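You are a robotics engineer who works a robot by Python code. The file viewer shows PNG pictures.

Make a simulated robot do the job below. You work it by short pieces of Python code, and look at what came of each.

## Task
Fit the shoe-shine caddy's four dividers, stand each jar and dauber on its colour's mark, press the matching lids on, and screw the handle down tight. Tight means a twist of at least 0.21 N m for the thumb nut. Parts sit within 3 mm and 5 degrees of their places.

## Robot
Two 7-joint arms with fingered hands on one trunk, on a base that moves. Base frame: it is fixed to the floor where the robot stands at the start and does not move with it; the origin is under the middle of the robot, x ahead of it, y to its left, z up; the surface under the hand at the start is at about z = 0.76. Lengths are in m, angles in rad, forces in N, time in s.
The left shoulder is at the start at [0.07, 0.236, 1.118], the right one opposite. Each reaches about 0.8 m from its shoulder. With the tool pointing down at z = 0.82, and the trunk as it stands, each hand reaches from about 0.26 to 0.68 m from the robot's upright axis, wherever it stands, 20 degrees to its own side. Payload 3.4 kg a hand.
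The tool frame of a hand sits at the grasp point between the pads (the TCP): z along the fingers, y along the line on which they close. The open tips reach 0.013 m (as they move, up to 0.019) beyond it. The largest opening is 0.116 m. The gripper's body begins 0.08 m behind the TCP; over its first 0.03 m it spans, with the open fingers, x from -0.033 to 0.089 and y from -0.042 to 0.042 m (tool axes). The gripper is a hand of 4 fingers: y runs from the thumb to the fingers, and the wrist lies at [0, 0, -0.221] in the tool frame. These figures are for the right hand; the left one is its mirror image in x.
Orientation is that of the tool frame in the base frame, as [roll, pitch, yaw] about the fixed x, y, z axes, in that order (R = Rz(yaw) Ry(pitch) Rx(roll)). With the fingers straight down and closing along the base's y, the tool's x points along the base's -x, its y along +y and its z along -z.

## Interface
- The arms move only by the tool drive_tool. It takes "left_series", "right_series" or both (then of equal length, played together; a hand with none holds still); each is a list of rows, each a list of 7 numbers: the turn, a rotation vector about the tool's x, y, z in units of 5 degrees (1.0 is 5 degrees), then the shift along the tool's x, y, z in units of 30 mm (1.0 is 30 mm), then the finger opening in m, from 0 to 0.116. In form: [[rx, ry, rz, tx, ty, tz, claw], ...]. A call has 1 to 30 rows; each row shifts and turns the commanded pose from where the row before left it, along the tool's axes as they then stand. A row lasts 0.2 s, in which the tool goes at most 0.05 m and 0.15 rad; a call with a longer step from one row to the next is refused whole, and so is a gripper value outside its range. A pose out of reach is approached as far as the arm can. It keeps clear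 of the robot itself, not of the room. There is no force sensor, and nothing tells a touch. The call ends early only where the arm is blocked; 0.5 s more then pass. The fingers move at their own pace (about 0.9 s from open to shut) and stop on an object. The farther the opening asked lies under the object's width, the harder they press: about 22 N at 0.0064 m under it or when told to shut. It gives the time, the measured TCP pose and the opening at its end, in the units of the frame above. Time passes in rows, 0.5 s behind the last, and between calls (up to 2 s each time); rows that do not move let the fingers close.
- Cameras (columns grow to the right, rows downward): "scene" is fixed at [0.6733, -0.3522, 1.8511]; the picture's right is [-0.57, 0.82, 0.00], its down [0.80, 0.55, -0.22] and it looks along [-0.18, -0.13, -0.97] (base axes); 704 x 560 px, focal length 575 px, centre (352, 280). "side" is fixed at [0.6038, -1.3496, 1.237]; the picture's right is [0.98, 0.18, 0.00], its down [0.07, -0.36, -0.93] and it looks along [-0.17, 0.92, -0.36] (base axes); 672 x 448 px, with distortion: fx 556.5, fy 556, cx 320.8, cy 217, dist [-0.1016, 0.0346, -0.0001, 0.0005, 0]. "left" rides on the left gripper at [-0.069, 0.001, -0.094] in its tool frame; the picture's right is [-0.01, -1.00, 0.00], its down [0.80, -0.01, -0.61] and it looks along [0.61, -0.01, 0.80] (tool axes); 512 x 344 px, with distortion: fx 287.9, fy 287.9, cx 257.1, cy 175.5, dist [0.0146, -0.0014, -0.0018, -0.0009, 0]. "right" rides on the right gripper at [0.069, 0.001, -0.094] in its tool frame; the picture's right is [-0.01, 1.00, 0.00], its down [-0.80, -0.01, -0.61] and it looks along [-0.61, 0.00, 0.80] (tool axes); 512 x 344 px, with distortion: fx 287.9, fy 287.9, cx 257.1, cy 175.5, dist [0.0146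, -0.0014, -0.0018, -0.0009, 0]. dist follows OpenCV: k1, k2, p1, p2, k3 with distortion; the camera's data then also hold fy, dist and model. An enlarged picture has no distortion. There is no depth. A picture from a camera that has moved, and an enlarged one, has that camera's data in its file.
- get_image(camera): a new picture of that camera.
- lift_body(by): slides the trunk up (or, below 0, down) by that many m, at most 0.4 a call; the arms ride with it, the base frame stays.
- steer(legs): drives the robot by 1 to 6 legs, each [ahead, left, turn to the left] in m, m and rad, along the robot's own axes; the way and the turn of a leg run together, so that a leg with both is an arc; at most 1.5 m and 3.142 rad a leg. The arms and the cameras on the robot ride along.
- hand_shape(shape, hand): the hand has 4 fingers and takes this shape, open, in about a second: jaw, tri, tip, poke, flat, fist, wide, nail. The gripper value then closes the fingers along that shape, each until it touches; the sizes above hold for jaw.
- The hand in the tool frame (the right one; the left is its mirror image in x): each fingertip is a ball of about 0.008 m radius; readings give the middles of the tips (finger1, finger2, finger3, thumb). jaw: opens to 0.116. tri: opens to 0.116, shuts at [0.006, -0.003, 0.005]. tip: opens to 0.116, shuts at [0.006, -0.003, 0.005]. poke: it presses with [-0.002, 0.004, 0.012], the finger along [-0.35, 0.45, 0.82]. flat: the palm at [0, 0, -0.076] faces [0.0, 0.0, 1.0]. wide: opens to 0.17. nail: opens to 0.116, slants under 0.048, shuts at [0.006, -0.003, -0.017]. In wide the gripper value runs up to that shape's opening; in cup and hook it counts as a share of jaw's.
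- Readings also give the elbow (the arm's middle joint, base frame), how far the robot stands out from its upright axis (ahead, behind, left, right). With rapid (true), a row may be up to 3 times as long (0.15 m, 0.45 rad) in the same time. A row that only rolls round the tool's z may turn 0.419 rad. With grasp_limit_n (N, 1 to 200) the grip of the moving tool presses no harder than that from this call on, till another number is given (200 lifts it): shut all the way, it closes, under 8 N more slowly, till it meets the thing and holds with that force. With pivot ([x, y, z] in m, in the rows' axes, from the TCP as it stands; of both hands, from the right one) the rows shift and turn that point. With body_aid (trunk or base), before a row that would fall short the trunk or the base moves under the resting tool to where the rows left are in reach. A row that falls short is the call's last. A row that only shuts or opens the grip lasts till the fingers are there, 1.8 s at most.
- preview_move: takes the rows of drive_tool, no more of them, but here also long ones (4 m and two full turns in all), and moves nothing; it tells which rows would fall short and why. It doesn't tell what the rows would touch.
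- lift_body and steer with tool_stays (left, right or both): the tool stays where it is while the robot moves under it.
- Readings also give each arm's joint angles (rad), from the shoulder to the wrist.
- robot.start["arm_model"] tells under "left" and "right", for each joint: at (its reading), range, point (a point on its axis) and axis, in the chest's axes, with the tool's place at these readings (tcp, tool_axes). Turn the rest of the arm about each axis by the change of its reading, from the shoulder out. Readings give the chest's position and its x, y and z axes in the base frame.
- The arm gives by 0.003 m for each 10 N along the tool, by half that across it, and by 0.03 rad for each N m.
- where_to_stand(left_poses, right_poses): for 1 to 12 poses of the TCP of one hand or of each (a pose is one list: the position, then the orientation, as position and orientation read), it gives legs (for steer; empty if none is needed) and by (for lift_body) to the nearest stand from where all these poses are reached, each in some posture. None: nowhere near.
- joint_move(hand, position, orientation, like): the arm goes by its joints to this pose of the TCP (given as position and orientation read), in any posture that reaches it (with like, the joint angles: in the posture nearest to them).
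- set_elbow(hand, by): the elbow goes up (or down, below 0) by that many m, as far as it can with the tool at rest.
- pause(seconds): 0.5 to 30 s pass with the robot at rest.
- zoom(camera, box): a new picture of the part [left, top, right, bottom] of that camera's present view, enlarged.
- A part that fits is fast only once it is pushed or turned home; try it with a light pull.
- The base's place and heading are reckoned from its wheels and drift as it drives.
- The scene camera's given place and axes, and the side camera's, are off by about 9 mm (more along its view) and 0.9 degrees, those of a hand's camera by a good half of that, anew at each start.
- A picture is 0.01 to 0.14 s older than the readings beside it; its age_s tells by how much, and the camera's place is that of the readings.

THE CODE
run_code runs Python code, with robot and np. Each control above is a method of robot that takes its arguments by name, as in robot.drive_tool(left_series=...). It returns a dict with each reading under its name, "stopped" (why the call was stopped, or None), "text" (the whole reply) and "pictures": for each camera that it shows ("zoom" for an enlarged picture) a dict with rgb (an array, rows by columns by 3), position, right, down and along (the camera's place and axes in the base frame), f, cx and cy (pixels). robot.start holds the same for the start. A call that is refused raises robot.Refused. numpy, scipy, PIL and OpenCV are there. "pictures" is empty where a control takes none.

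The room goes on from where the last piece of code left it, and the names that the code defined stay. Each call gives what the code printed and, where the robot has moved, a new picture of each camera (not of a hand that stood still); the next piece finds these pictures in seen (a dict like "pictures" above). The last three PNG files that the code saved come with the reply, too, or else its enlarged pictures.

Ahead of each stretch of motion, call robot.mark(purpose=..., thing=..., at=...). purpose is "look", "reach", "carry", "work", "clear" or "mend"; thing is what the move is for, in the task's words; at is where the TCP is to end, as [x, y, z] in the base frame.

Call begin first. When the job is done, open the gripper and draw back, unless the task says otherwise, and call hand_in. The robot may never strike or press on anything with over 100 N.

Request:
begin()

```text
The code runs in /workdir/runs/start0.
time: 0.0
left_position: [0.4739, -0.0484, 1.1203]
left_orientation: [3.138, -0.001, 3.139]
left_gripper_width: 0.1159
left_shape: jaw
left_fingertips: [[-0.0192, 0.0653, 0.0047], [0.0186, 0.0665, 0.0048], [0.0191, -0.066, 0.0056], [-0.0198, -0.0658, 0.0056]]
left_joint angles: [2.005, -0.051, -1.438, 0.963, -1.262, 1.897, -0.478]
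left_elbow: [0.3151, 0.1966, 1.2353]
right_position: [0.3183, -0.4701, 1.1143]
right_orientation: [3.142, -0.001, 3.14]
right_gripper_width: 0.1159
right_shape: jaw
right_fingertips: [[0.0191, 0.0662, 0.0043], [-0.0188, 0.0657, 0.0054], [-0.0194, -0.0662, 0.0052], [0.0192, -0.0658, 0.0047]]
right_joint angles: [0.538, 2.14, -0.222, 1.81, -0.997, 1.792, 1.656]
right_elbow: [0.0223, -0.4695, 1.2541]
trunk travel left (down, up): [-0.625, 0.315]
robot x, y, heading: [0.0012, -0.0022, 0.002]
stands out: [0.568, 0.263, 0.289, 0.546]
chest position: [0.0026, -0.0021, 1.1182]
chest axes: [[1.0, 0.0, -0.0021], [0.0, 1.0, 0.0018], [0.0021, -0.0018, 1.0]]
at 0 s; pictures: scene, right, left, side
```

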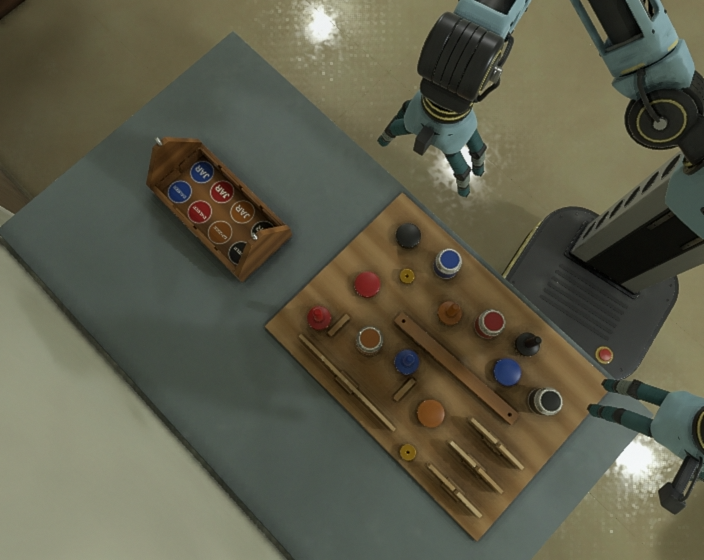

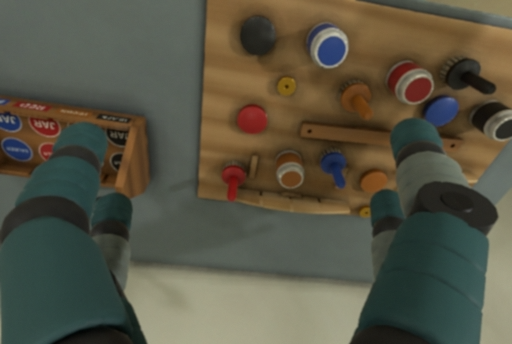

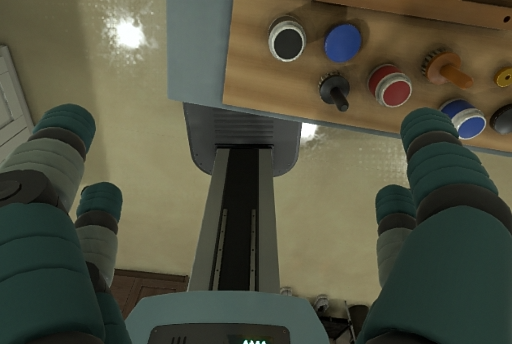

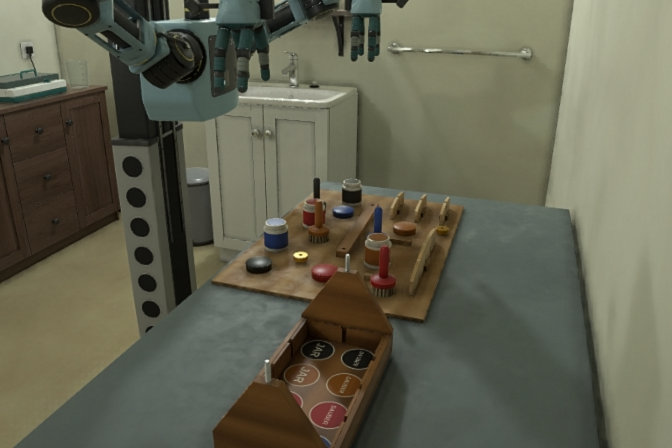

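```python
import numpy as np, cv2
from PIL import Image
print(robot.start.keys())
for k,v in robot.start.items():
    if k not in('pictures','text'): print(k, v)
for c,p in robot.start['pictures'].items():
    print(c,{k:v for k,v in p.items() if k!='rgb'})
a=robot.zoom(camera='scene',box=[130,120,310,300])
b=robot.zoom(camera='scene',box=[260,180,460,380])
c=robot.zoom(camera='scene',box=[380,350,580,550])
print(a['pictures']['zoom']['rgb'].shape,{k:v for k,v in a['pictures']['zoom'].items() if k!='rgb'})
print(a['text'])
```

```text
dict_keys(['stopped', 'text', 'time', 'left_position', 'left_orientation', 'left_gripper_width', 'left_shape', 'left_fingertips', 'left_joint angles', 'left_elbow', 'right_position', 'right_orientation', 'right_gripper_width', 'right_shape', 'right_fingertips', 'right_joint angles', 'right_elbow', 'trunk travel left (down, up)', 'robot x, y, heading', 'stands out', 'chest position', 'chest axes', 'pictures', 'arm_model'])
stopped None
time 0.0
left_position [0.4739, -0.0484, 1.1203]
left_orientation [3.138, -0.001, 3.139]
left_gripper_width 0.1159
left_shape jaw
left_fingertips [[-0.0192, 0.0653, 0.0047], [0.0186, 0.0665, 0.0048], [0.0191, -0.066, 0.0056], [-0.0198, -0.0658, 0.0056]]
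left_joint angles [2.005, -0.051, -1.438, 0.963, -1.262, 1.897, -0.478]
left_elbow [0.3151, 0.1966, 1.2353]
right_position [0.3183, -0.4701, 1.1143]
right_orientation [3.142, -0.001, 3.14]
right_gripper_width 0.1159
right_shape jaw
right_fingertips [[0.0191, 0.0662, 0.0043], [-0.0188, 0.0657, 0.0054], [-0.0194, -0.0662, 0.0052], [0.0192, -0.0658, 0.0047]]
right_joint angles [0.538, 2.14, -0.222, 1.81, -0.997, 1.792, 1.656]
right_elbow [0.0223, -0.4695, 1.2541]
trunk travel left (down, up) [-0.625, 0.315]
robot x, y, heading [0.0012, -0.0022, 0.002]
stands out [0.568, 0.263, 0.289, 0.546]
chest position [0.0026, -0.0021, 1.1182]
chest axes [[1.0, 0.0, -0.0021], [0.0, 1.0, 0.0018], [0.0021, -0.0018, 1.0]]
arm_model {'left': {'at': [2.00521, -0.05079, -1.43815, 0.96307, -1.26205, 1.897, -0.47787], 'range': [[-1.15192, 2.96706], [-0.40143, 2.56563], [-2.56563, 2.56563], [0.03491, 2.51327], [-2.86234, 2.86234], [-2.00713, 2.00713], [-3.00197, 3.00197]], 'point': [[0.0677, 0.1712, -0.0001], [0.0677, 0.2381, -0.0002], [0.1419, 0.234, 0.0344], [0.3123, 0.1961, 0.1182], [0.3774, 0.1294, 0.1579], [0.4668, -0.0441, 0.2247], [0.467, -0.0442, 0.1697]], 'axis': [[0.0, -1.0, 0.0018], [-0.4228, 0.0017, 0.9062], [-0.9051, 0.05, -0.4223], [0.413, -0.1337, -0.9009], [-0.4335, 0.8411, -0.3236], [0.8886, 0.4587, 0.0019], [-0.0033, 0.0021, 1.0]], 'slides': [False, False, False, False, False, False, False], 'tcp': [0.4676, -0.0446, 0.0033], 'tool_axes': [[-1.0, 0.0013, -0.0033], [0.0013, 1.0, -0.0021], [0.0033, -0.0021, -1.0]]}, 'right': {'at': [0.53791, 2.14047, -0.22131, 1.81043, -0.99676, 1.79263, 1.65702], 'range': [[-1.15192, 2.96706], [-0.40143, 2.56563], [-2.56563, 2.56563], [0.03491, 2.51327], [-2.86234, 2.86234], [-2.00713, 2.00713], [-3.00197, 3.00197]], 'point': [[0.0677, -0.1671, 0.0005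], [0.0677, -0.234, 0.0007], [0.0449, -0.3031, 0.0388], [0.0185, -0.4675, 0.1375], [0.1115, -0.4834, 0.1744], [0.3119, -0.4658, 0.2205], [0.3121, -0.466, 0.1655]], 'axis': [[0.0, -1.0, 0.0018], [-0.8577, -0.0009, -0.5141], [-0.2773, -0.8412, 0.4642], [-0.234, 0.5277, 0.8165], [0.971, 0.0852, 0.2232], [-0.0866, 0.9962, -0.0037], [0.0035, -0.0034, -1.0]], 'slides': [False, False, False, False, False, False, False], 'tcp': [0.3127, -0.4666, -0.001], 'tool_axes': [[-1.0, -0.0006, -0.0035], [-0.0005, 1.0, -0.0034], [0.0035, -0.0034, -1.0]]}}
scene {'position': array([ 0.6733, -0.3522,  1.8511]), 'right': array([-0.5671,  0.8237,  0.    ]), 'down': array([ 0.8027,  0.5527, -0.224 ]), 'along': array([-0.1845, -0.1271, -0.9746]), 'f': 574.8, 'cx': 352.0, 'cy': 280.0, 'age_s': 0.028}
right {'position': array([ 0.2471, -0.4693,  1.209 ]), 'right': array([8.4e-03, 1.0e+00, 7.0e-04]), 'down': array([ 0.7947, -0.0071,  0.607 ]), 'along': array([ 0.6069, -0.0045, -0.7948]), 'f': 287.9, 'cx': 257.1, 'cy': 175.5, 'fy': 287.9, 'dist': array([ 0.0146, -0.0014, -0.0018, -0.0009,  0.    ]), 'model': 'radial', 'age_s': 0.043}
left {'position': array([ 0.5422, -0.0488,  1.2144]), 'right': array([ 0.0081, -1.    , -0.    ]), 'down': array([-0.7946, -0.0065,  0.6071]), 'along': array([-0.6071, -0.0049, -0.7946]), 'f': 287.9, 'cx': 257.1, 'cy': 175.5, 'fy': 287.9, 'dist': array([ 0.0146, -0.0014, -0.0018, -0.0009,  0.    ]), 'model': 'radial', 'age_s': 0.018}
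side {'position': array([ 0.6038, -1.3496,  1.237 ]), 'right': array([0.9834, 0.1814, 0.    ]), 'down': array([ 0.0661, -0.3586, -0.9311]), 'along': array([-0.1689,  0.9157, -0.3646]), 'f': 556.5, 'cx': 320.8, 'cy': 217.0, 'fy': 556.0, 'dist': array([-1.016e-01,  3.460e-02, -1.000e-04,  5.000e-04,  0.000e+00]), 'model': 'radial', 'age_s': 0.027}
(560, 704, 3) {'position': array([ 0.6733, -0.3522,  1.8511]), 'right': array([-0.5671,  0.8237,  0.    ]), 'down': array([ 0.8027,  0.5527, -0.224 ]), 'along': array([-0.1845, -0.1271, -0.9746]), 'f': 1788.3, 'cx': 762.7, 'cy': 497.8, 'age_s': 0.028}
3.11 times; it has an f, cx and cy of its own
at 0 s; pictures: 002_zoom.png, 003_zoom.png, 004_zoom.png
```

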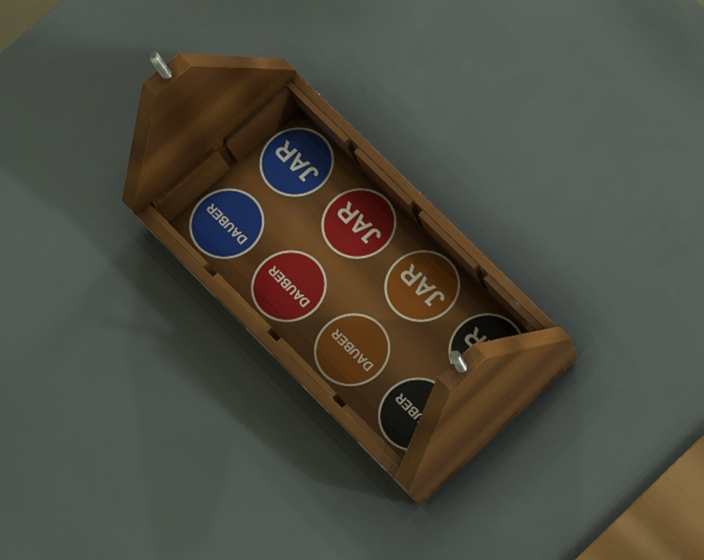

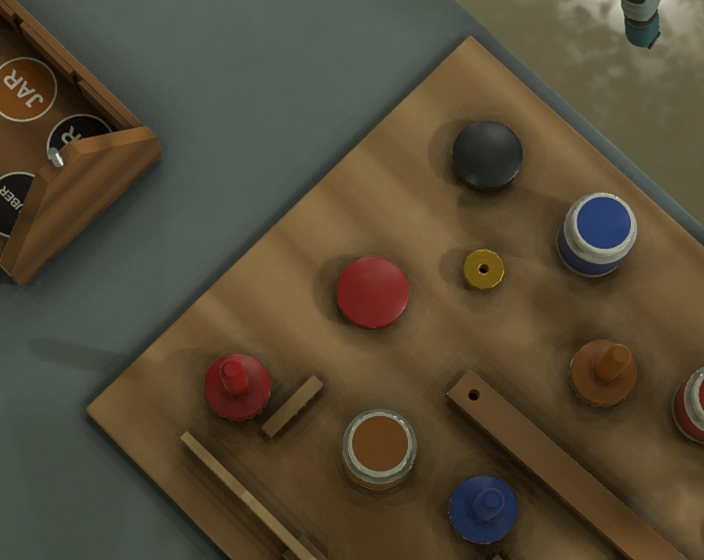

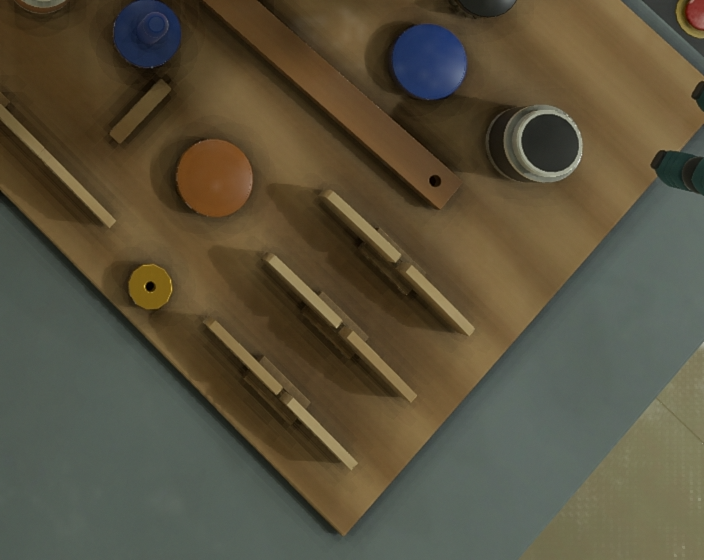

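```python
a=robot.zoom(camera='side',box=[360,180,472,305])
b=robot.zoom(camera='side',box=[230,170,400,305])
c=robot.zoom(camera='side',box=[200,250,410,448])
```

```text
at 0 s; pictures: 005_zoom.png, 006_zoom.png, 007_zoom.png
```

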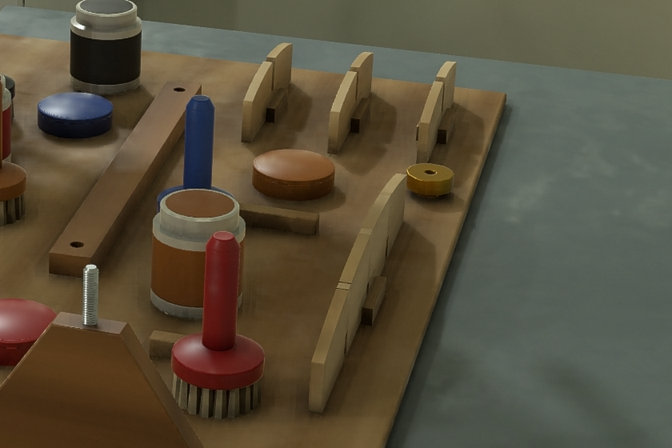

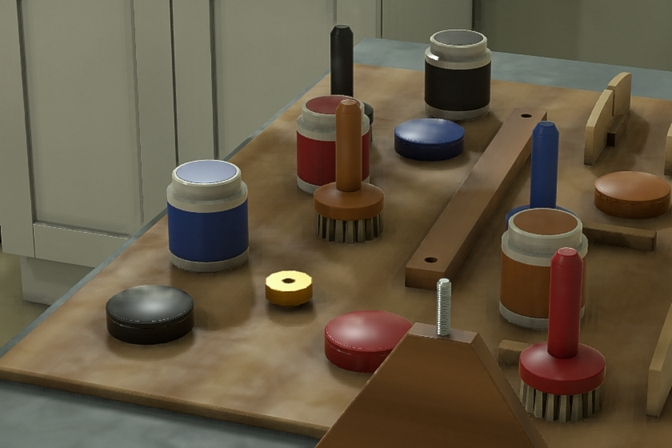

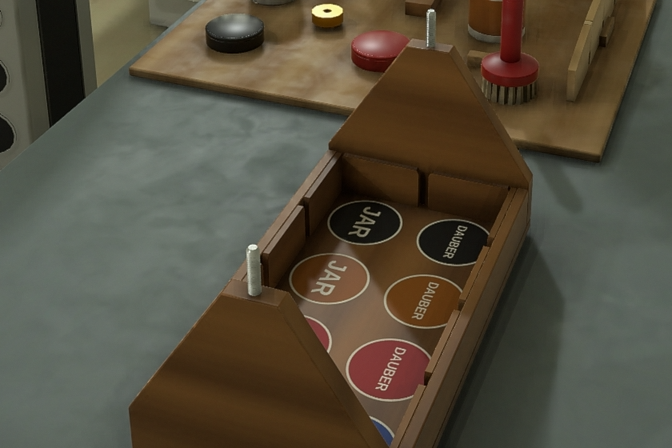

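```python
a=robot.zoom(camera='right',box=[200,110,400,240])
b=robot.zoom(camera='right',box=[0,80,170,210])
c=robot.zoom(camera='scene',box=[290,310,420,440])
```

```text
at 0 s; pictures: 008_zoom.png, 009_zoom.png, 010_zoom.png
```

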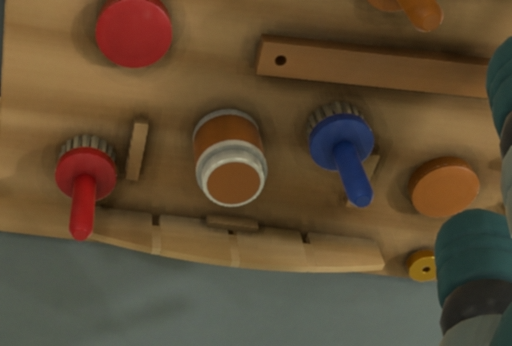

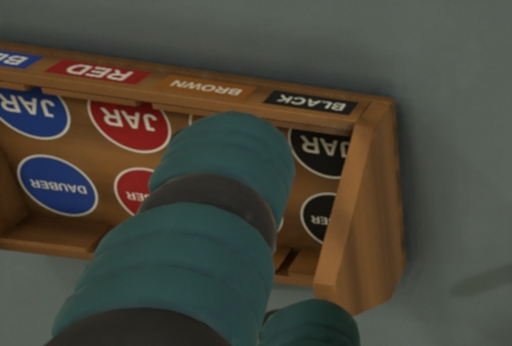

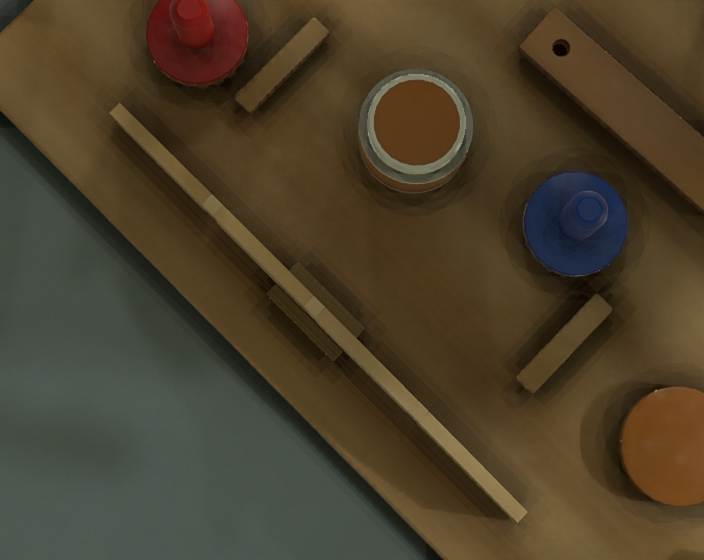

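```python
from scipy.spatial.transform import Rotation as Rot
from scipy.optimize import least_squares
np.set_printoptions(precision=4,suppress=True,linewidth=160)
def camR(p):
    R=np.array([p['right'],p['down'],p['along']],float).T
    u,s,vt=np.linalg.svd(R); return u@vt
def Kd(p):
    K=np.array([[p['f'],0,p['cx']],[0,p.get('fy',p['f']),p['cy']],[0,0,1.]])
    d=np.array(p.get('dist',np.zeros(5)),float) if p.get('dist') is not None else np.zeros(5)
    return K,d
def norm_uv(p,uv):
    K,d=Kd(p)
    return cv2.undistortPoints(np.array(uv,float).reshape(-1,1,2),K,d).reshape(-1,2)
def ray(p,uv):
    n=norm_uv(p,uv)[0]; v=camR(p)@np.array([n[0],n[1],1]); return np.array(p['position'],float),v/np.linalg.norm(v)
def onz(p,uv,z):
    o,v=ray(p,uv); return o+v*(z-o[2])/v[2]
def proj(p,X):
    X=np.array(X,float).reshape(-1,3); K,d=Kd(p)
    Xc=(X-p['position'])@camR(p)
    return cv2.projectPoints(Xc,np.zeros(3),np.zeros(3),K,d)[0].reshape(-1,2)
def tri(obs):
    A=np.zeros((3,3));b=np.zeros(3);rs=[]
    for p,uv in obs:
        o,v=ray(p,uv);M=np.eye(3)-np.outer(v,v);A+=M;b+=M@o;rs.append((o,M))
    X=np.linalg.solve(A,b);return X,np.array([np.linalg.norm(M@(X-o)) for o,M in rs])
S0=robot.start['pictures']
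sc,sd,rc,lc=S0['scene'],S0['side'],S0['right'],S0['left']
P={'stud_near':[(sc,(255.5,233.5)),(sd,(347,254))],'stud_far':[(sc,(157,139)),(sd,(267.5,360))],
'nut1':[(sc,(407,276)),(sd,(300.5,254)),(rc,(287,86))],'nut2':[(sc,(408,452)),(sd,(442,228))],
'bluejar':[(sc,(449,260)),(sd,(276,222)),(rc,(332,50))],
'blackjar':[(sc,(548,401)),(sd,(351.5,181)),(lc,(288,44))],
'redjar':[(sc,(492,322)),(rc,(418,88)),(lc,(396,93))],
'brownjar':[(sc,(370,339)),(sd,(378,237)),(rc,(291,178))],
'reddauber':[(sc,(318,311)),(sd,(384.5,246))],
'hole1':[(sc,(403,321)),(sd,(344,248)),(rc,(309,132))],
'boardc1':[(sc,(402,193)),(sd,(212,281))],'boardc2':[(sc,(265,327)),(sd,(425,319)),(rc,(198,197))],
'boardc3':[(sc,(477,540)),(sd,(464,206))]}
for k,v in P.items(): print(k,*tri(v))
for k,uv in dict(t1=(234,32),t2=(0,232),t3=(640,430),base1=(565,208),base2=(678,290),base3=(503,275)).items(): print(k,onz(sc,uv,0.76 if k[0]=='t' else 0.2))
a=robot.zoom(camera='side',box=[385,186,460,236])
b=robot.zoom(camera='side',box=[380,222,460,302])
c=robot.zoom(camera='scene',box=[420,410,535,525])
```

```text
stud_near [ 0.5171 -0.6581  0.9087] [0.0041 0.0041]
stud_far [ 0.4741 -0.9106  0.9058] [0.0048 0.0048]
nut1 [ 0.4004 -0.4179  0.7866] [0.0102 0.0076 0.0081]
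nut2 [ 0.6669 -0.2304  0.7846] [0.0069 0.0069]
bluejar [ 0.3409 -0.3683  0.8266] [0.01   0.0081 0.0079]
blackjar [ 0.4548 -0.0855  0.8311] [0.0103 0.0094 0.0024]
redjar [ 0.3949 -0.2418  0.8208] [0.009  0.0067 0.0062]
brownjar [ 0.5439 -0.4061  0.8275] [0.0103 0.0072 0.0085]
reddauber [ 0.5597 -0.4999  0.8538] [0.0047 0.0047]
hole1 [ 0.4774 -0.3767  0.7871] [0.0102 0.0075 0.0088]
boardc1 [ 0.2565 -0.5142  0.7647] [0.0061 0.0061]
boardc2 [ 0.6329 -0.5841  0.7723] [0.0086 0.0043 0.0074]
boardc3 [ 0.7229 -0.0491  0.7729] [0.0058 0.0058]
t1 [ 0.1583 -1.0166  0.76  ]
t2 [ 0.7826 -1.1257  0.76  ]
t3 [0.3996 0.1018 0.76  ]
base1 [-0.1905 -0.1622  0.2   ]
base2 [-0.1572  0.2379  0.2   ]
base3 [ 0.0954 -0.2088  0.2   ]
at 0 s; pictures: 011_zoom.png, 012_zoom.png, 013_zoom.png
```

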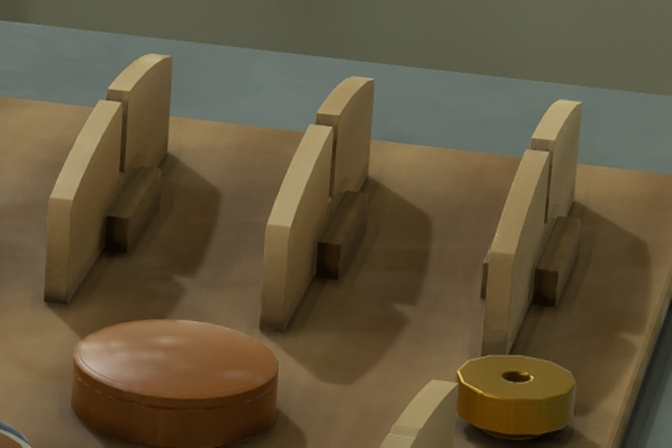

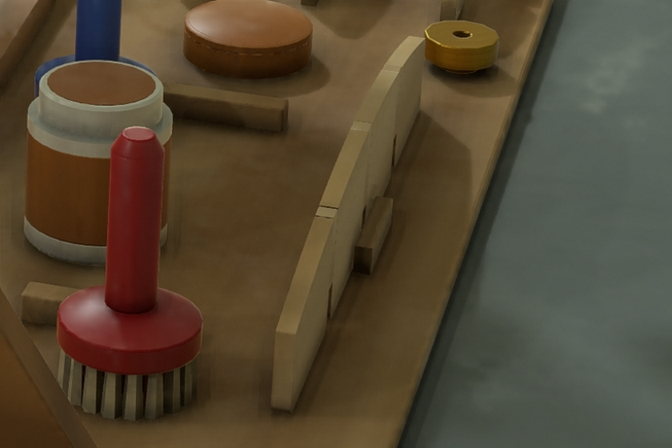

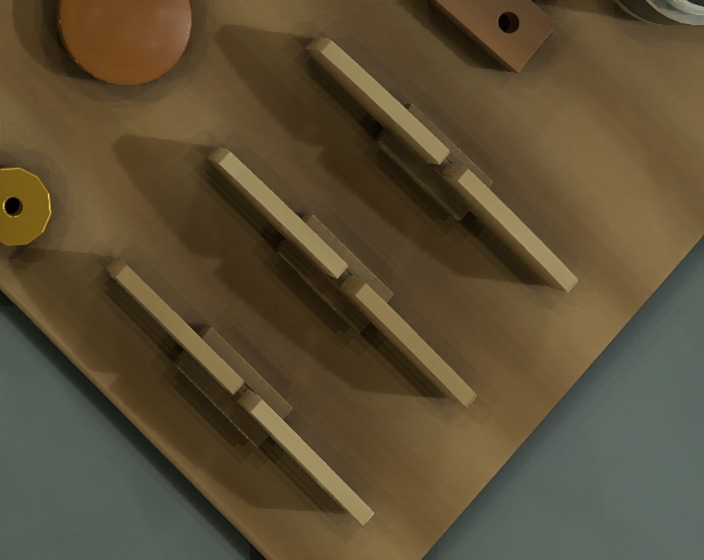

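```python
import time, pickle
SIZE={'scene':(704,560),'side':(672,448),'left':(512,344),'right':(512,344)}
def mosaic(cam,box,Z=6.0):
    W,H=SIZE[cam]; tw,th=W/Z,H/Z
    l,t,r,b=box
    nx=max(1,int(np.ceil((r-l-tw)/(tw*0.92)))+1); ny=max(1,int(np.ceil((b-t-th)/(th*0.92)))+1)
    xs=np.linspace(l,max(l,r-tw),nx); ys=np.linspace(t,max(t,b-th),ny)
    tiles=[]
    for y in ys:
        for x in xs:
            bx=[float(max(0,x)),float(max(0,y)),float(min(W,x+tw)),float(min(H,y+th))]
            tiles.append(robot.zoom(camera=cam,box=bx)['pictures']['zoom'])
    f=float(np.median([p['f'] for p in tiles]))
    x0=min(-p['cx']/p['f']*f for p in tiles); x1=max((W-p['cx'])/p['f']*f for p in tiles)
    y0=min(-p['cy']/p['f']*f for p in tiles); y1=max((H-p['cy'])/p['f']*f for p in tiles)
    MW,MH=int(np.ceil(x1-x0)),int(np.ceil(y1-y0)); cx,cy=-x0,-y0
    acc=np.zeros((MH,MW,3),np.float32); ws=np.zeros((MH,MW),np.float32)
    wx=np.minimum(np.arange(W),np.arange(W)[::-1])+0.01; wy=np.minimum(np.arange(H),np.arange(H)[::-1])+0.01
    w=np.minimum(np.outer(wy,np.ones(W)),np.outer(np.ones(H),wx)).astype(np.float32)
    for p in tiles:
        s=f/p['f']
        M=np.array([[s,0,cx-0.5-s*(p['cx']-0.5)],[0,s,cy-0.5-s*(p['cy']-0.5)]])
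        ww=cv2.warpAffine(w,M,(MW,MH)); acc+=cv2.warpAffine(p['rgb'].astype(np.float32),M,(MW,MH),borderMode=cv2.BORDER_REPLICATE)*ww[...,None]; ws+=ww
    out={k:tiles[0][k] for k in('position','right','down','along')}
    out.update(rgb=(acc/np.maximum(ws,1e-6)[...,None]).clip(0,255).astype(np.uint8),f=f,cx=cx-0.5,cy=cy-0.5,cam=cam)
    return out
t0=time.time()
M={}
M['scene0']=mosaic('scene',[130,110,620,550])
print(time.time()-t0)
M['side0']=mosaic('side',[200,165,480,448])
M['right0']=mosaic('right',[0,0,512,230],Z=4)
M['left0']=mosaic('left',[200,0,512,150],Z=4)
print(time.time()-t0,{k:(v['rgb'].shape,v['f']) for k,v in M.items()})
def save(img,name):
    Image.fromarray(np.asarray(img).astype(np.uint8)).save(name)
def crop(p,box,name,s=1.0,grid=50,pts=None,gain=1.0,lines=None):
    l,t,r,b=[int(v) for v in box]; H,W=p['rgb'].shape[:2]
    Mx=np.array([[s,0,-l*s+(s-1)/2],[0,s,-t*s+(s-1)/2]],float)
    im=cv2.warpAffine(p['rgb'],Mx,(int((r-l)*s),int((b-t)*s)),flags=cv2.INTER_CUBIC if s>=1 else cv2.INTER_AREA)
    im=(255*(im/255.)**(1/gain)).clip(0,255).astype(np.uint8).copy()
    T=lambda q:(int(round(((q[0]-l)*s+(s-1)/2)*16)),int(round(((q[1]-t)*s+(s-1)/2)*16)))
    if grid:
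        for x in range((l//grid+1)*grid,r,grid):
            cv2.line(im,(int((x-l)*s),0),(int((x-l)*s),6),(255,255,0),1); cv2.putText(im,str(x),(int((x-l)*s)-14,17),0,0.33,(255,255,0),1)
        for y in range((t//grid+1)*grid,b,grid):
            cv2.line(im,(0,int((y-t)*s)),(6,int((y-t)*s)),(255,255,0),1); cv2.putText(im,str(y),(8,int((y-t)*s)+4),0,0.33,(255,255,0),1)
    if lines is not None:
        for L in lines:
            for a,b_ in zip(L[:-1],L[1:]): cv2.line(im,T(a),T(b_),(0,255,0),1,cv2.LINE_AA,4)
    if pts is not None:
        for q in pts: cv2.circle(im,T(q),24,(255,0,255),-1,cv2.LINE_AA,4)
    if name: save(im,name)
    return im
crop(M['scene0'],[0,80,1050,1100],'a.png',gain=1.4)
crop(M['side0'],[0,450,1300,1800],'b.png',gain=1.4,s=0.8,grid=100)
crop(M['right0'],[0,0,2048,920],'c.png',s=0.6,grid=100)
```

```text
70.54370594024658
104.3391740322113 {'scene0': ((2642, 2942, 3), 3449.8), 'side0': ((1709, 1711, 3), 3283.3), 'right0': ((921, 2044, 3), 1157.7), 'left0': ((601, 1247, 3), 1156.5)}
at 0 s; pictures: a.png, b.png, c.png
```

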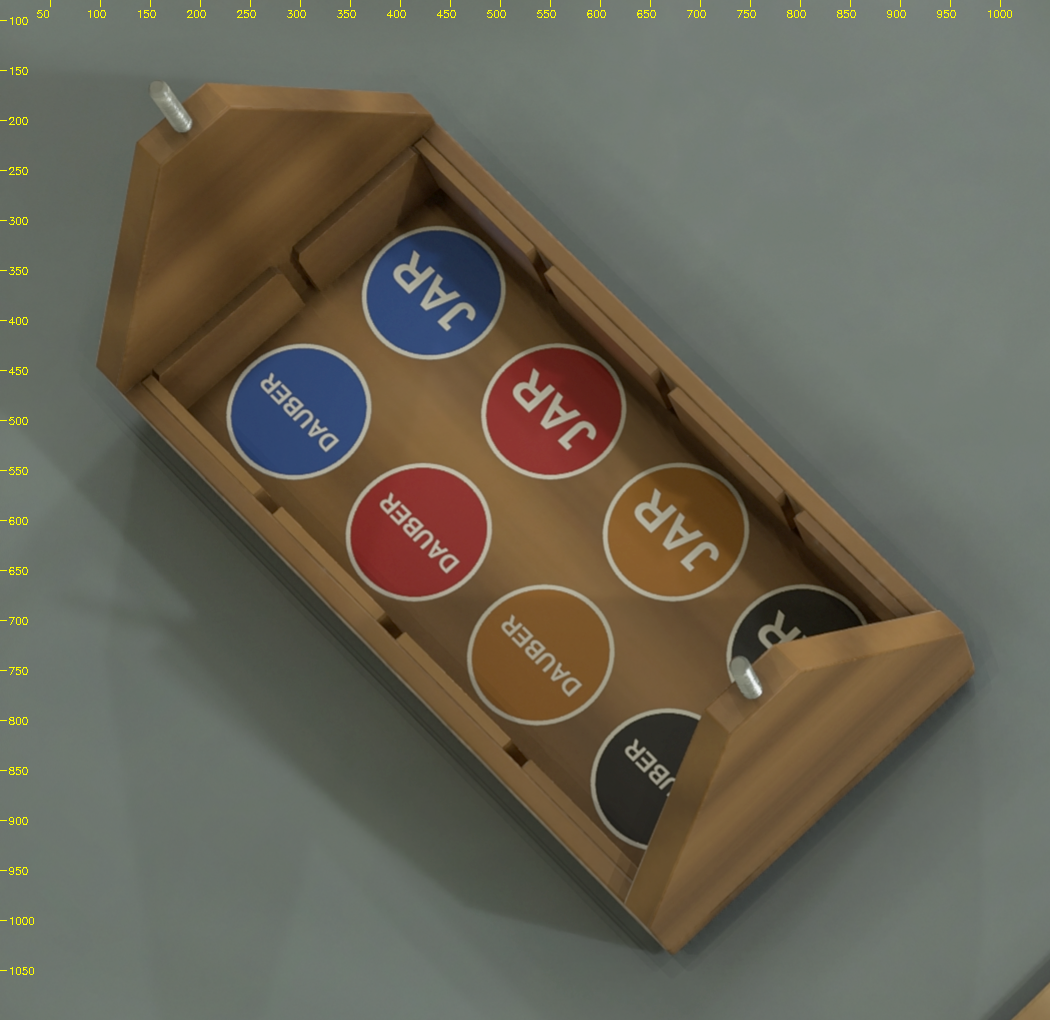

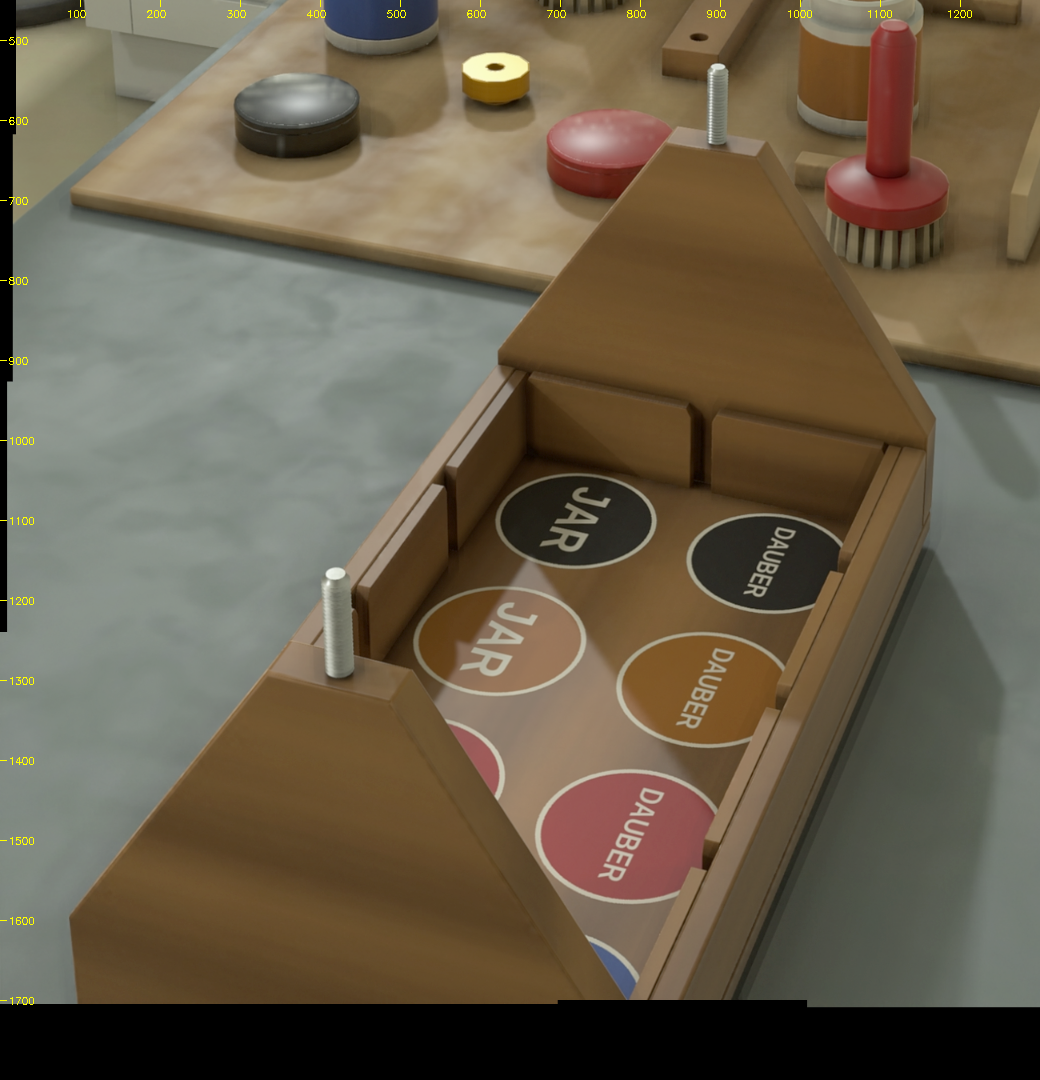

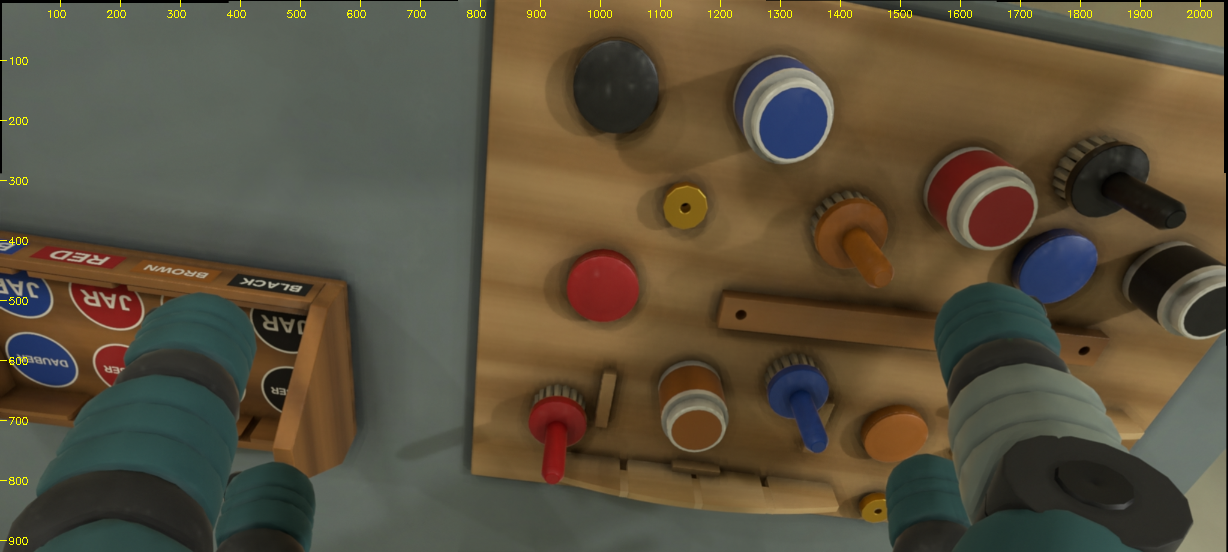

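```python
pickle.dump(M,open('M.pkl','wb'))
crop(M['scene0'],[780,460,2080,1660],'a.png',gain=1.4,grid=100)
crop(M['scene0'],[1450,1000,2750,2620],'b.png',gain=1.4,grid=100)
crop(M['side0'],[50,50,1650,950],'c.png',gain=1.4,grid=100)
```

```text
at 0 s; pictures: a.png, b.png, c.png
```

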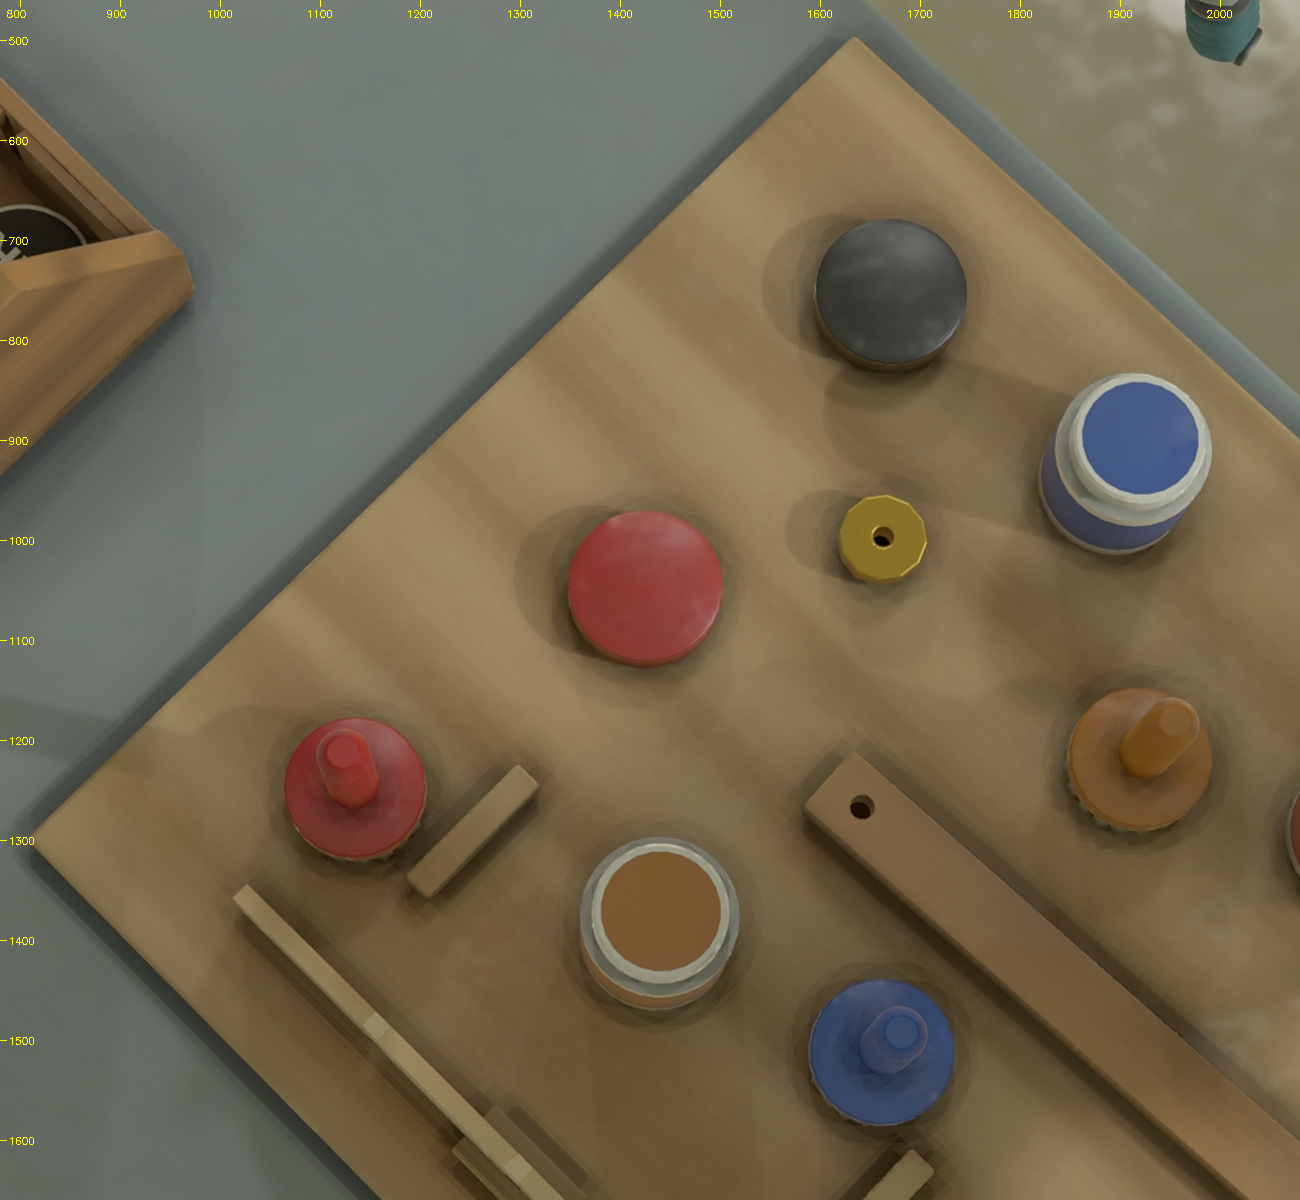

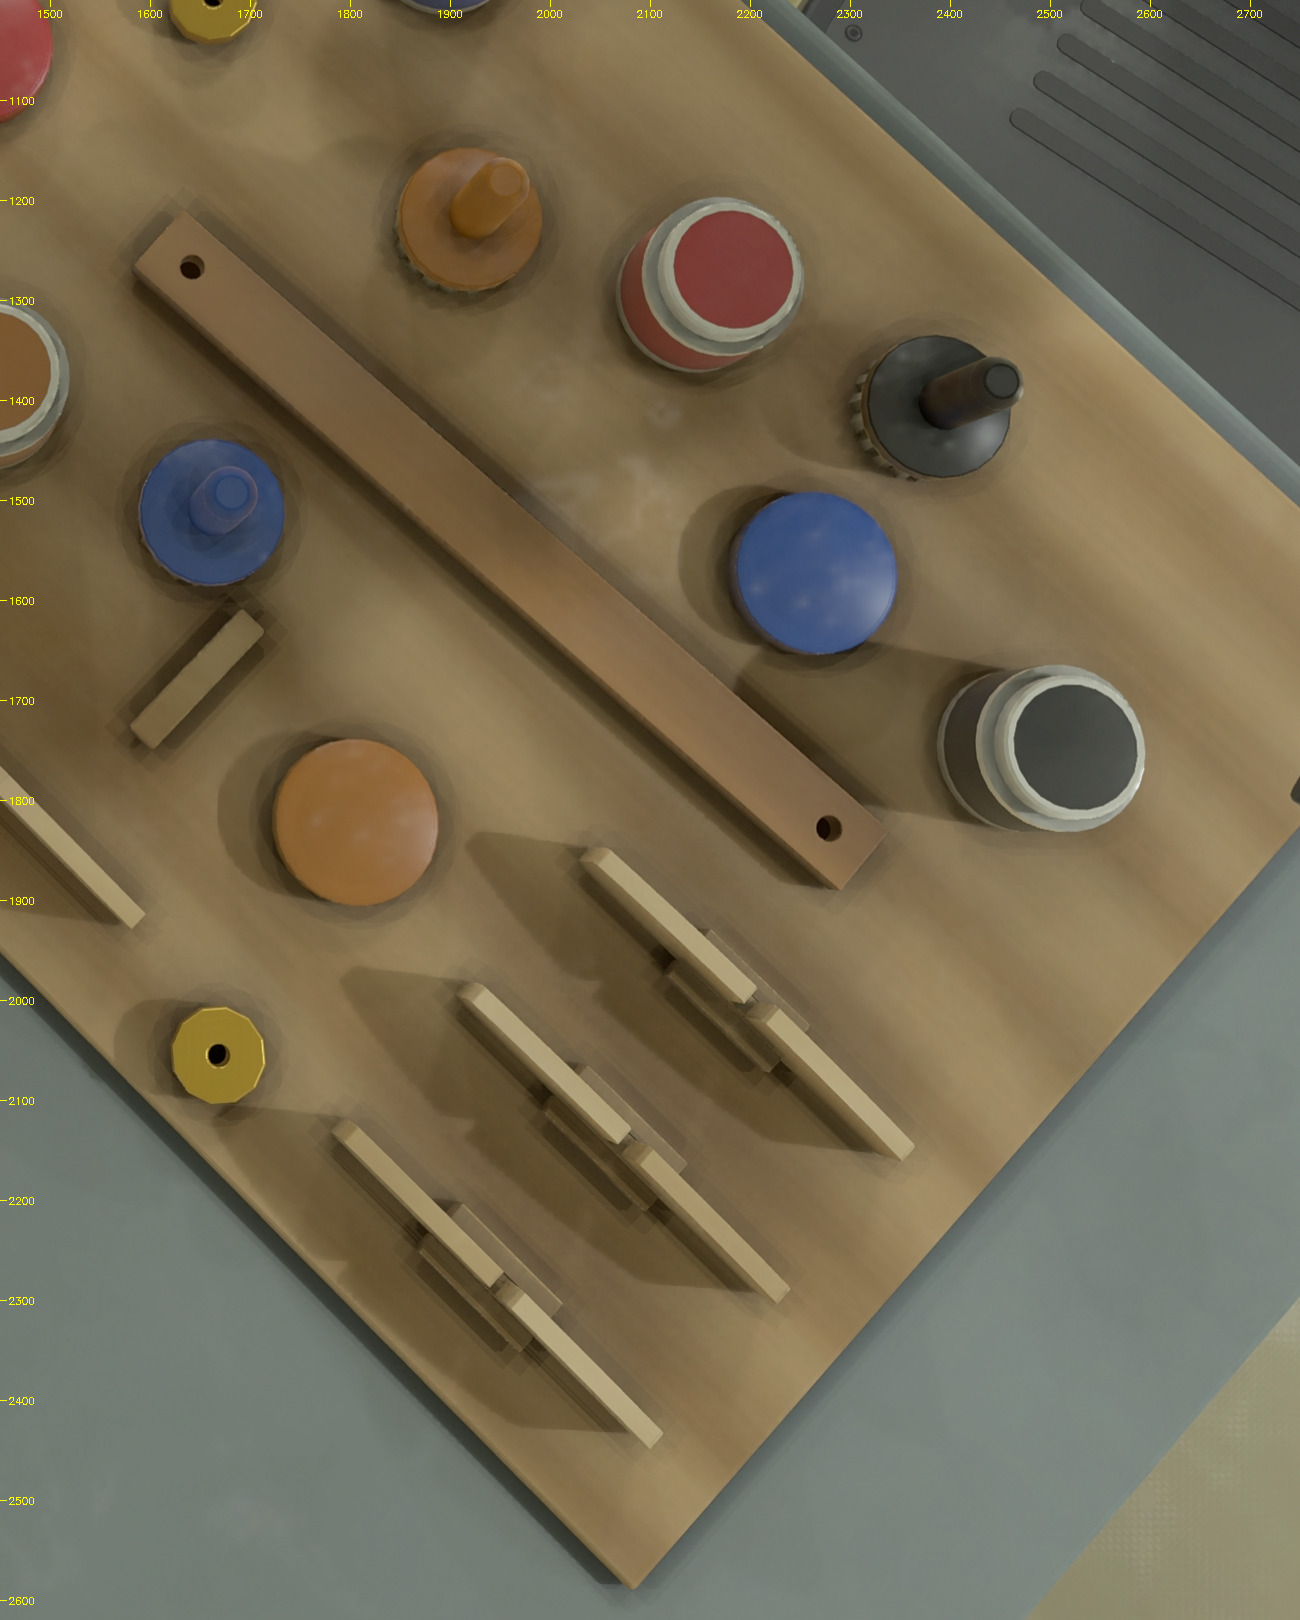

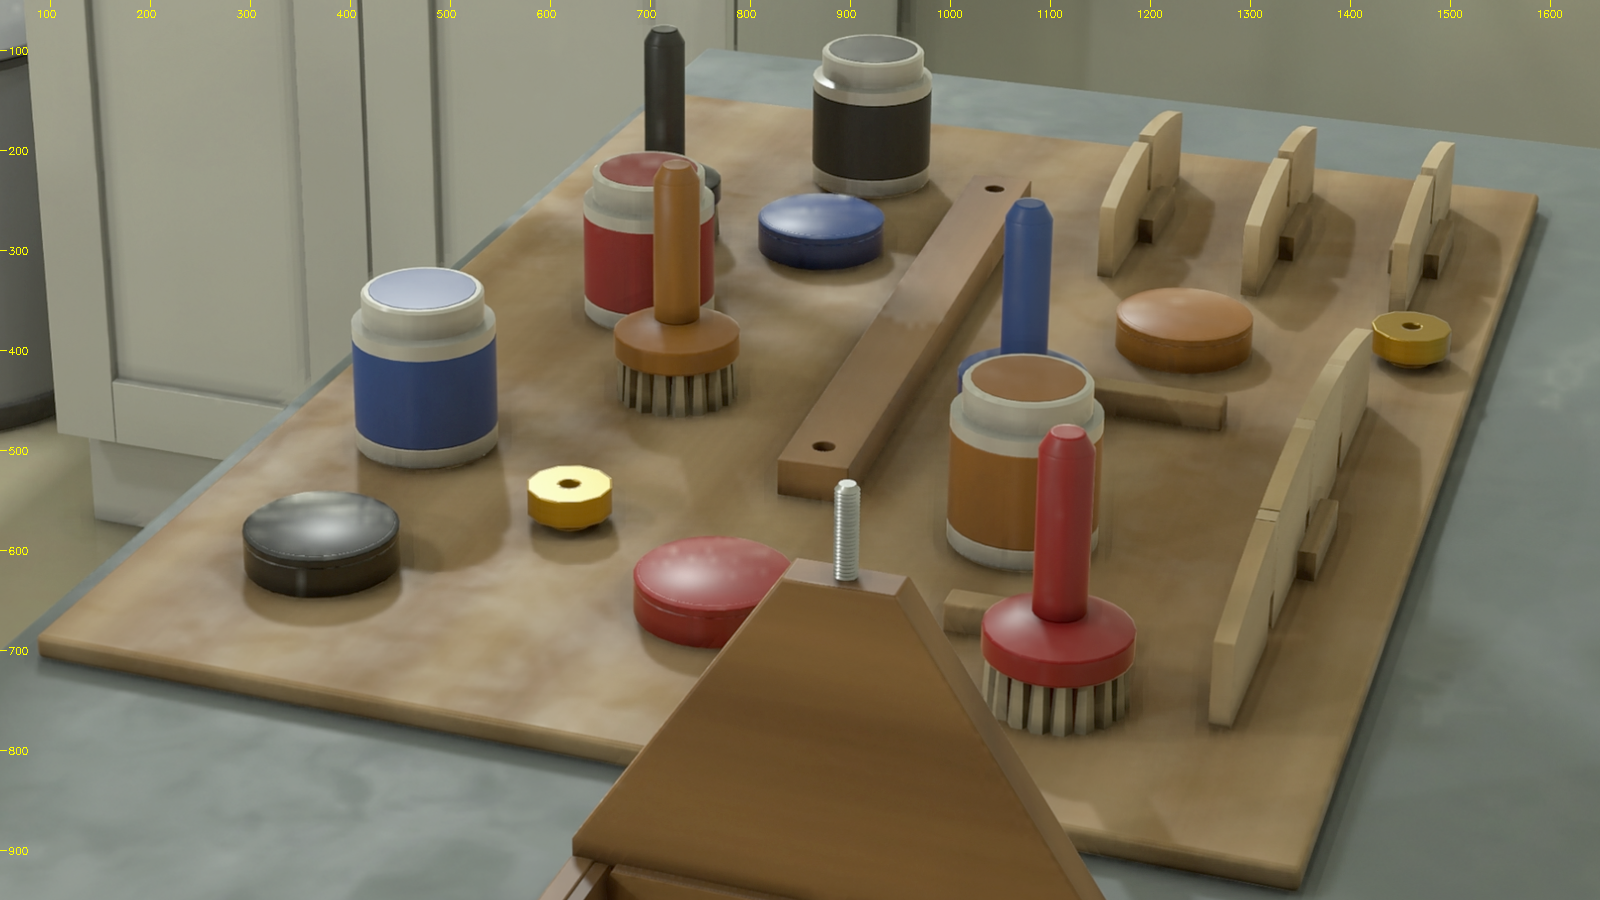

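```python
OBS={'scene0':dict(nut1=(1663,997),jB=(1920,897),jO=(1441,1371),dR=(1122,1212),dB=(1682,1492),dO=(1956,1181),h1=(1642,1267),bc1=(1636,498),bc2=(813,1305),jR=(2183,1269),jK=(2525,1747),dK=(2451,1380),h2=(2279,1828),nut2=(1668,2055),bc3=(2084,2588),sF=(158,168),sN=(739,746),mjB=(433,372),mjR=(553,491),mjO=(675,611),mdB=(298,491),mdR=(419,612),mdO=(541,734)),
'side0':dict(nut1=(619,534),jB=(472,339),jO=(1078,429),jK=(923,99),dR=(1117,482),dB=(1079,253),dO=(727,215),dK=(714,79),h1=(873,496),h2=(1044,238),nut2=(1461,376),sN=(898,534),sF=(420,1166),bc1=(90,686),bc2=(1349,921),bc3=(1587,246),mjO=(625,1251),mdO=(881,1311),mdR=(789,1495)),
'right0':dict(nut1=(1142,347),jB=(1322,207),jR=(1668,362),jO=(1158,715),h1=(1235,523),h2=(1807,583),nut2=(1463,852),dK=(1958,360),mdB=(70,598))}
def corrected(p,c):
    R=camR(p); q=dict(p); R2=R@Rot.from_rotvec(c[3:]).as_matrix()
    q['position']=np.array(p['position'])+R@c[:3]; q['right'],q['down'],q['along']=R2.T; return q
def pproj(p,X):
    X=np.array(X,float).reshape(-1,3); R=np.array([p['right'],p['down'],p['along']]).T
    Xc=(X-p['position'])@R; return Xc[:,:2]/Xc[:,2:]*p['f']+[p['cx'],p['cy']]
names=sorted({n for v in OBS for n in OBS[v] if sum(n in OBS[w] for w in OBS)>1})
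X0=np.array([tri([(M[v],OBS[v][n]) for v in OBS if n in OBS[v]])[0] for n in names])
cams=['scene','side','right']
groups=[['jB','jO','jK','jR'],['dR','dB','dO','dK'],['h1','h2'],['nut1','nut2'],['bc1','bc2','bc3'],['sF','sN'],['mjO','mdO','mdR','mdB']]
def res(x):
    C=x[:18].reshape(3,6); X=x[18:].reshape(-1,3); r=[]
    for v in OBS:
        p=corrected(M[v],C[cams.index(M[v]['cam'])]); ns=[n for n in OBS[v] if n in names]
        r+=list(((pproj(p,X[[names.index(n) for n in ns]])-np.array([OBS[v][n] for n in ns]))/1.5).ravel())
    for i,c in enumerate(cams):
        s=1 if c!='right' else .55
        r+=list(C[i,:3]/(0.006*s))+list(C[i,3:]/(0.009*s))
    for g in groups:
        z=X[[names.index(n) for n in g],2]; r+=list((z-z.mean())/0.0003)
    return np.array(r)
sol=least_squares(res,np.r_[np.zeros(18),X0.ravel()],x_scale=0.001)
C0=dict(zip(cams,sol.x[:18].reshape(3,6))); X=dict(zip(names,sol.x[18:].reshape(-1,3)))
print(C0, np.sqrt(np.mean(sol.fun**2)), np.abs(sol.fun).max())
for n in names: print(n,X[n])
print(np.linalg.norm(X['sF']-X['sN']),np.linalg.norm(X['h1']-X['h2']))
```

```text
{'scene': array([-0.004 , -0.0053,  0.0039,  0.0012, -0.0044, -0.0036]), 'side': array([ 0.0055,  0.0023, -0.0019, -0.0059,  0.0037,  0.001 ]), 'right': array([ 0.0025, -0.    , -0.0016,  0.0053,  0.0033,  0.0046])} 0.40812075490222605 1.7594333205854202
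bc1 [ 0.2623 -0.5237  0.7644]
bc2 [ 0.6365 -0.5874  0.7642]
bc3 [ 0.7276 -0.057   0.7643]
dB [ 0.5403 -0.3312  0.8508]
dK [ 0.386  -0.1663  0.8505]
dO [ 0.4188 -0.3153  0.8507]
dR [ 0.5658 -0.5109  0.8509]
h1 [ 0.4795 -0.3781  0.7788]
h2 [ 0.5123 -0.1257  0.7788]
jB [ 0.3431 -0.3708  0.822 ]
jK [ 0.4582 -0.0884  0.8219]
jO [ 0.5476 -0.4096  0.8219]
jR [ 0.3954 -0.2437  0.822 ]
mdB [ 0.5157 -0.8911  0.7689]
mdO [ 0.5369 -0.7723  0.769 ]
mdR [ 0.5265 -0.8315  0.7689]
mjO [ 0.4779 -0.762   0.7689]
nut1 [ 0.4035 -0.4209  0.779 ]
nut2 [ 0.6723 -0.2406  0.7791]
sF [ 0.4794 -0.9211  0.9071]
sN [ 0.5245 -0.6708  0.9071]
0.2543458624141652 0.25454407412776664
at 0 s; pictures: none, as the robot has not moved
```

```python
V={k:corrected(M[k],C0[M[k]['cam']]) for k in ['scene0','side0','right0']}
crop(M['scene0'],[80,140,580,640],'a.png',gain=1.7,s=2.5,grid=20)
crop(M['scene0'],[480,560,1000,1050],'b.png',gain=1.7,s=2.5,grid=20)
crop(M['side0'],[400,840,1200,1600],'c.png',gain=1.7,s=1.8,grid=20)
```

```text
at 0 s; pictures: a.png, b.png, c.png
```

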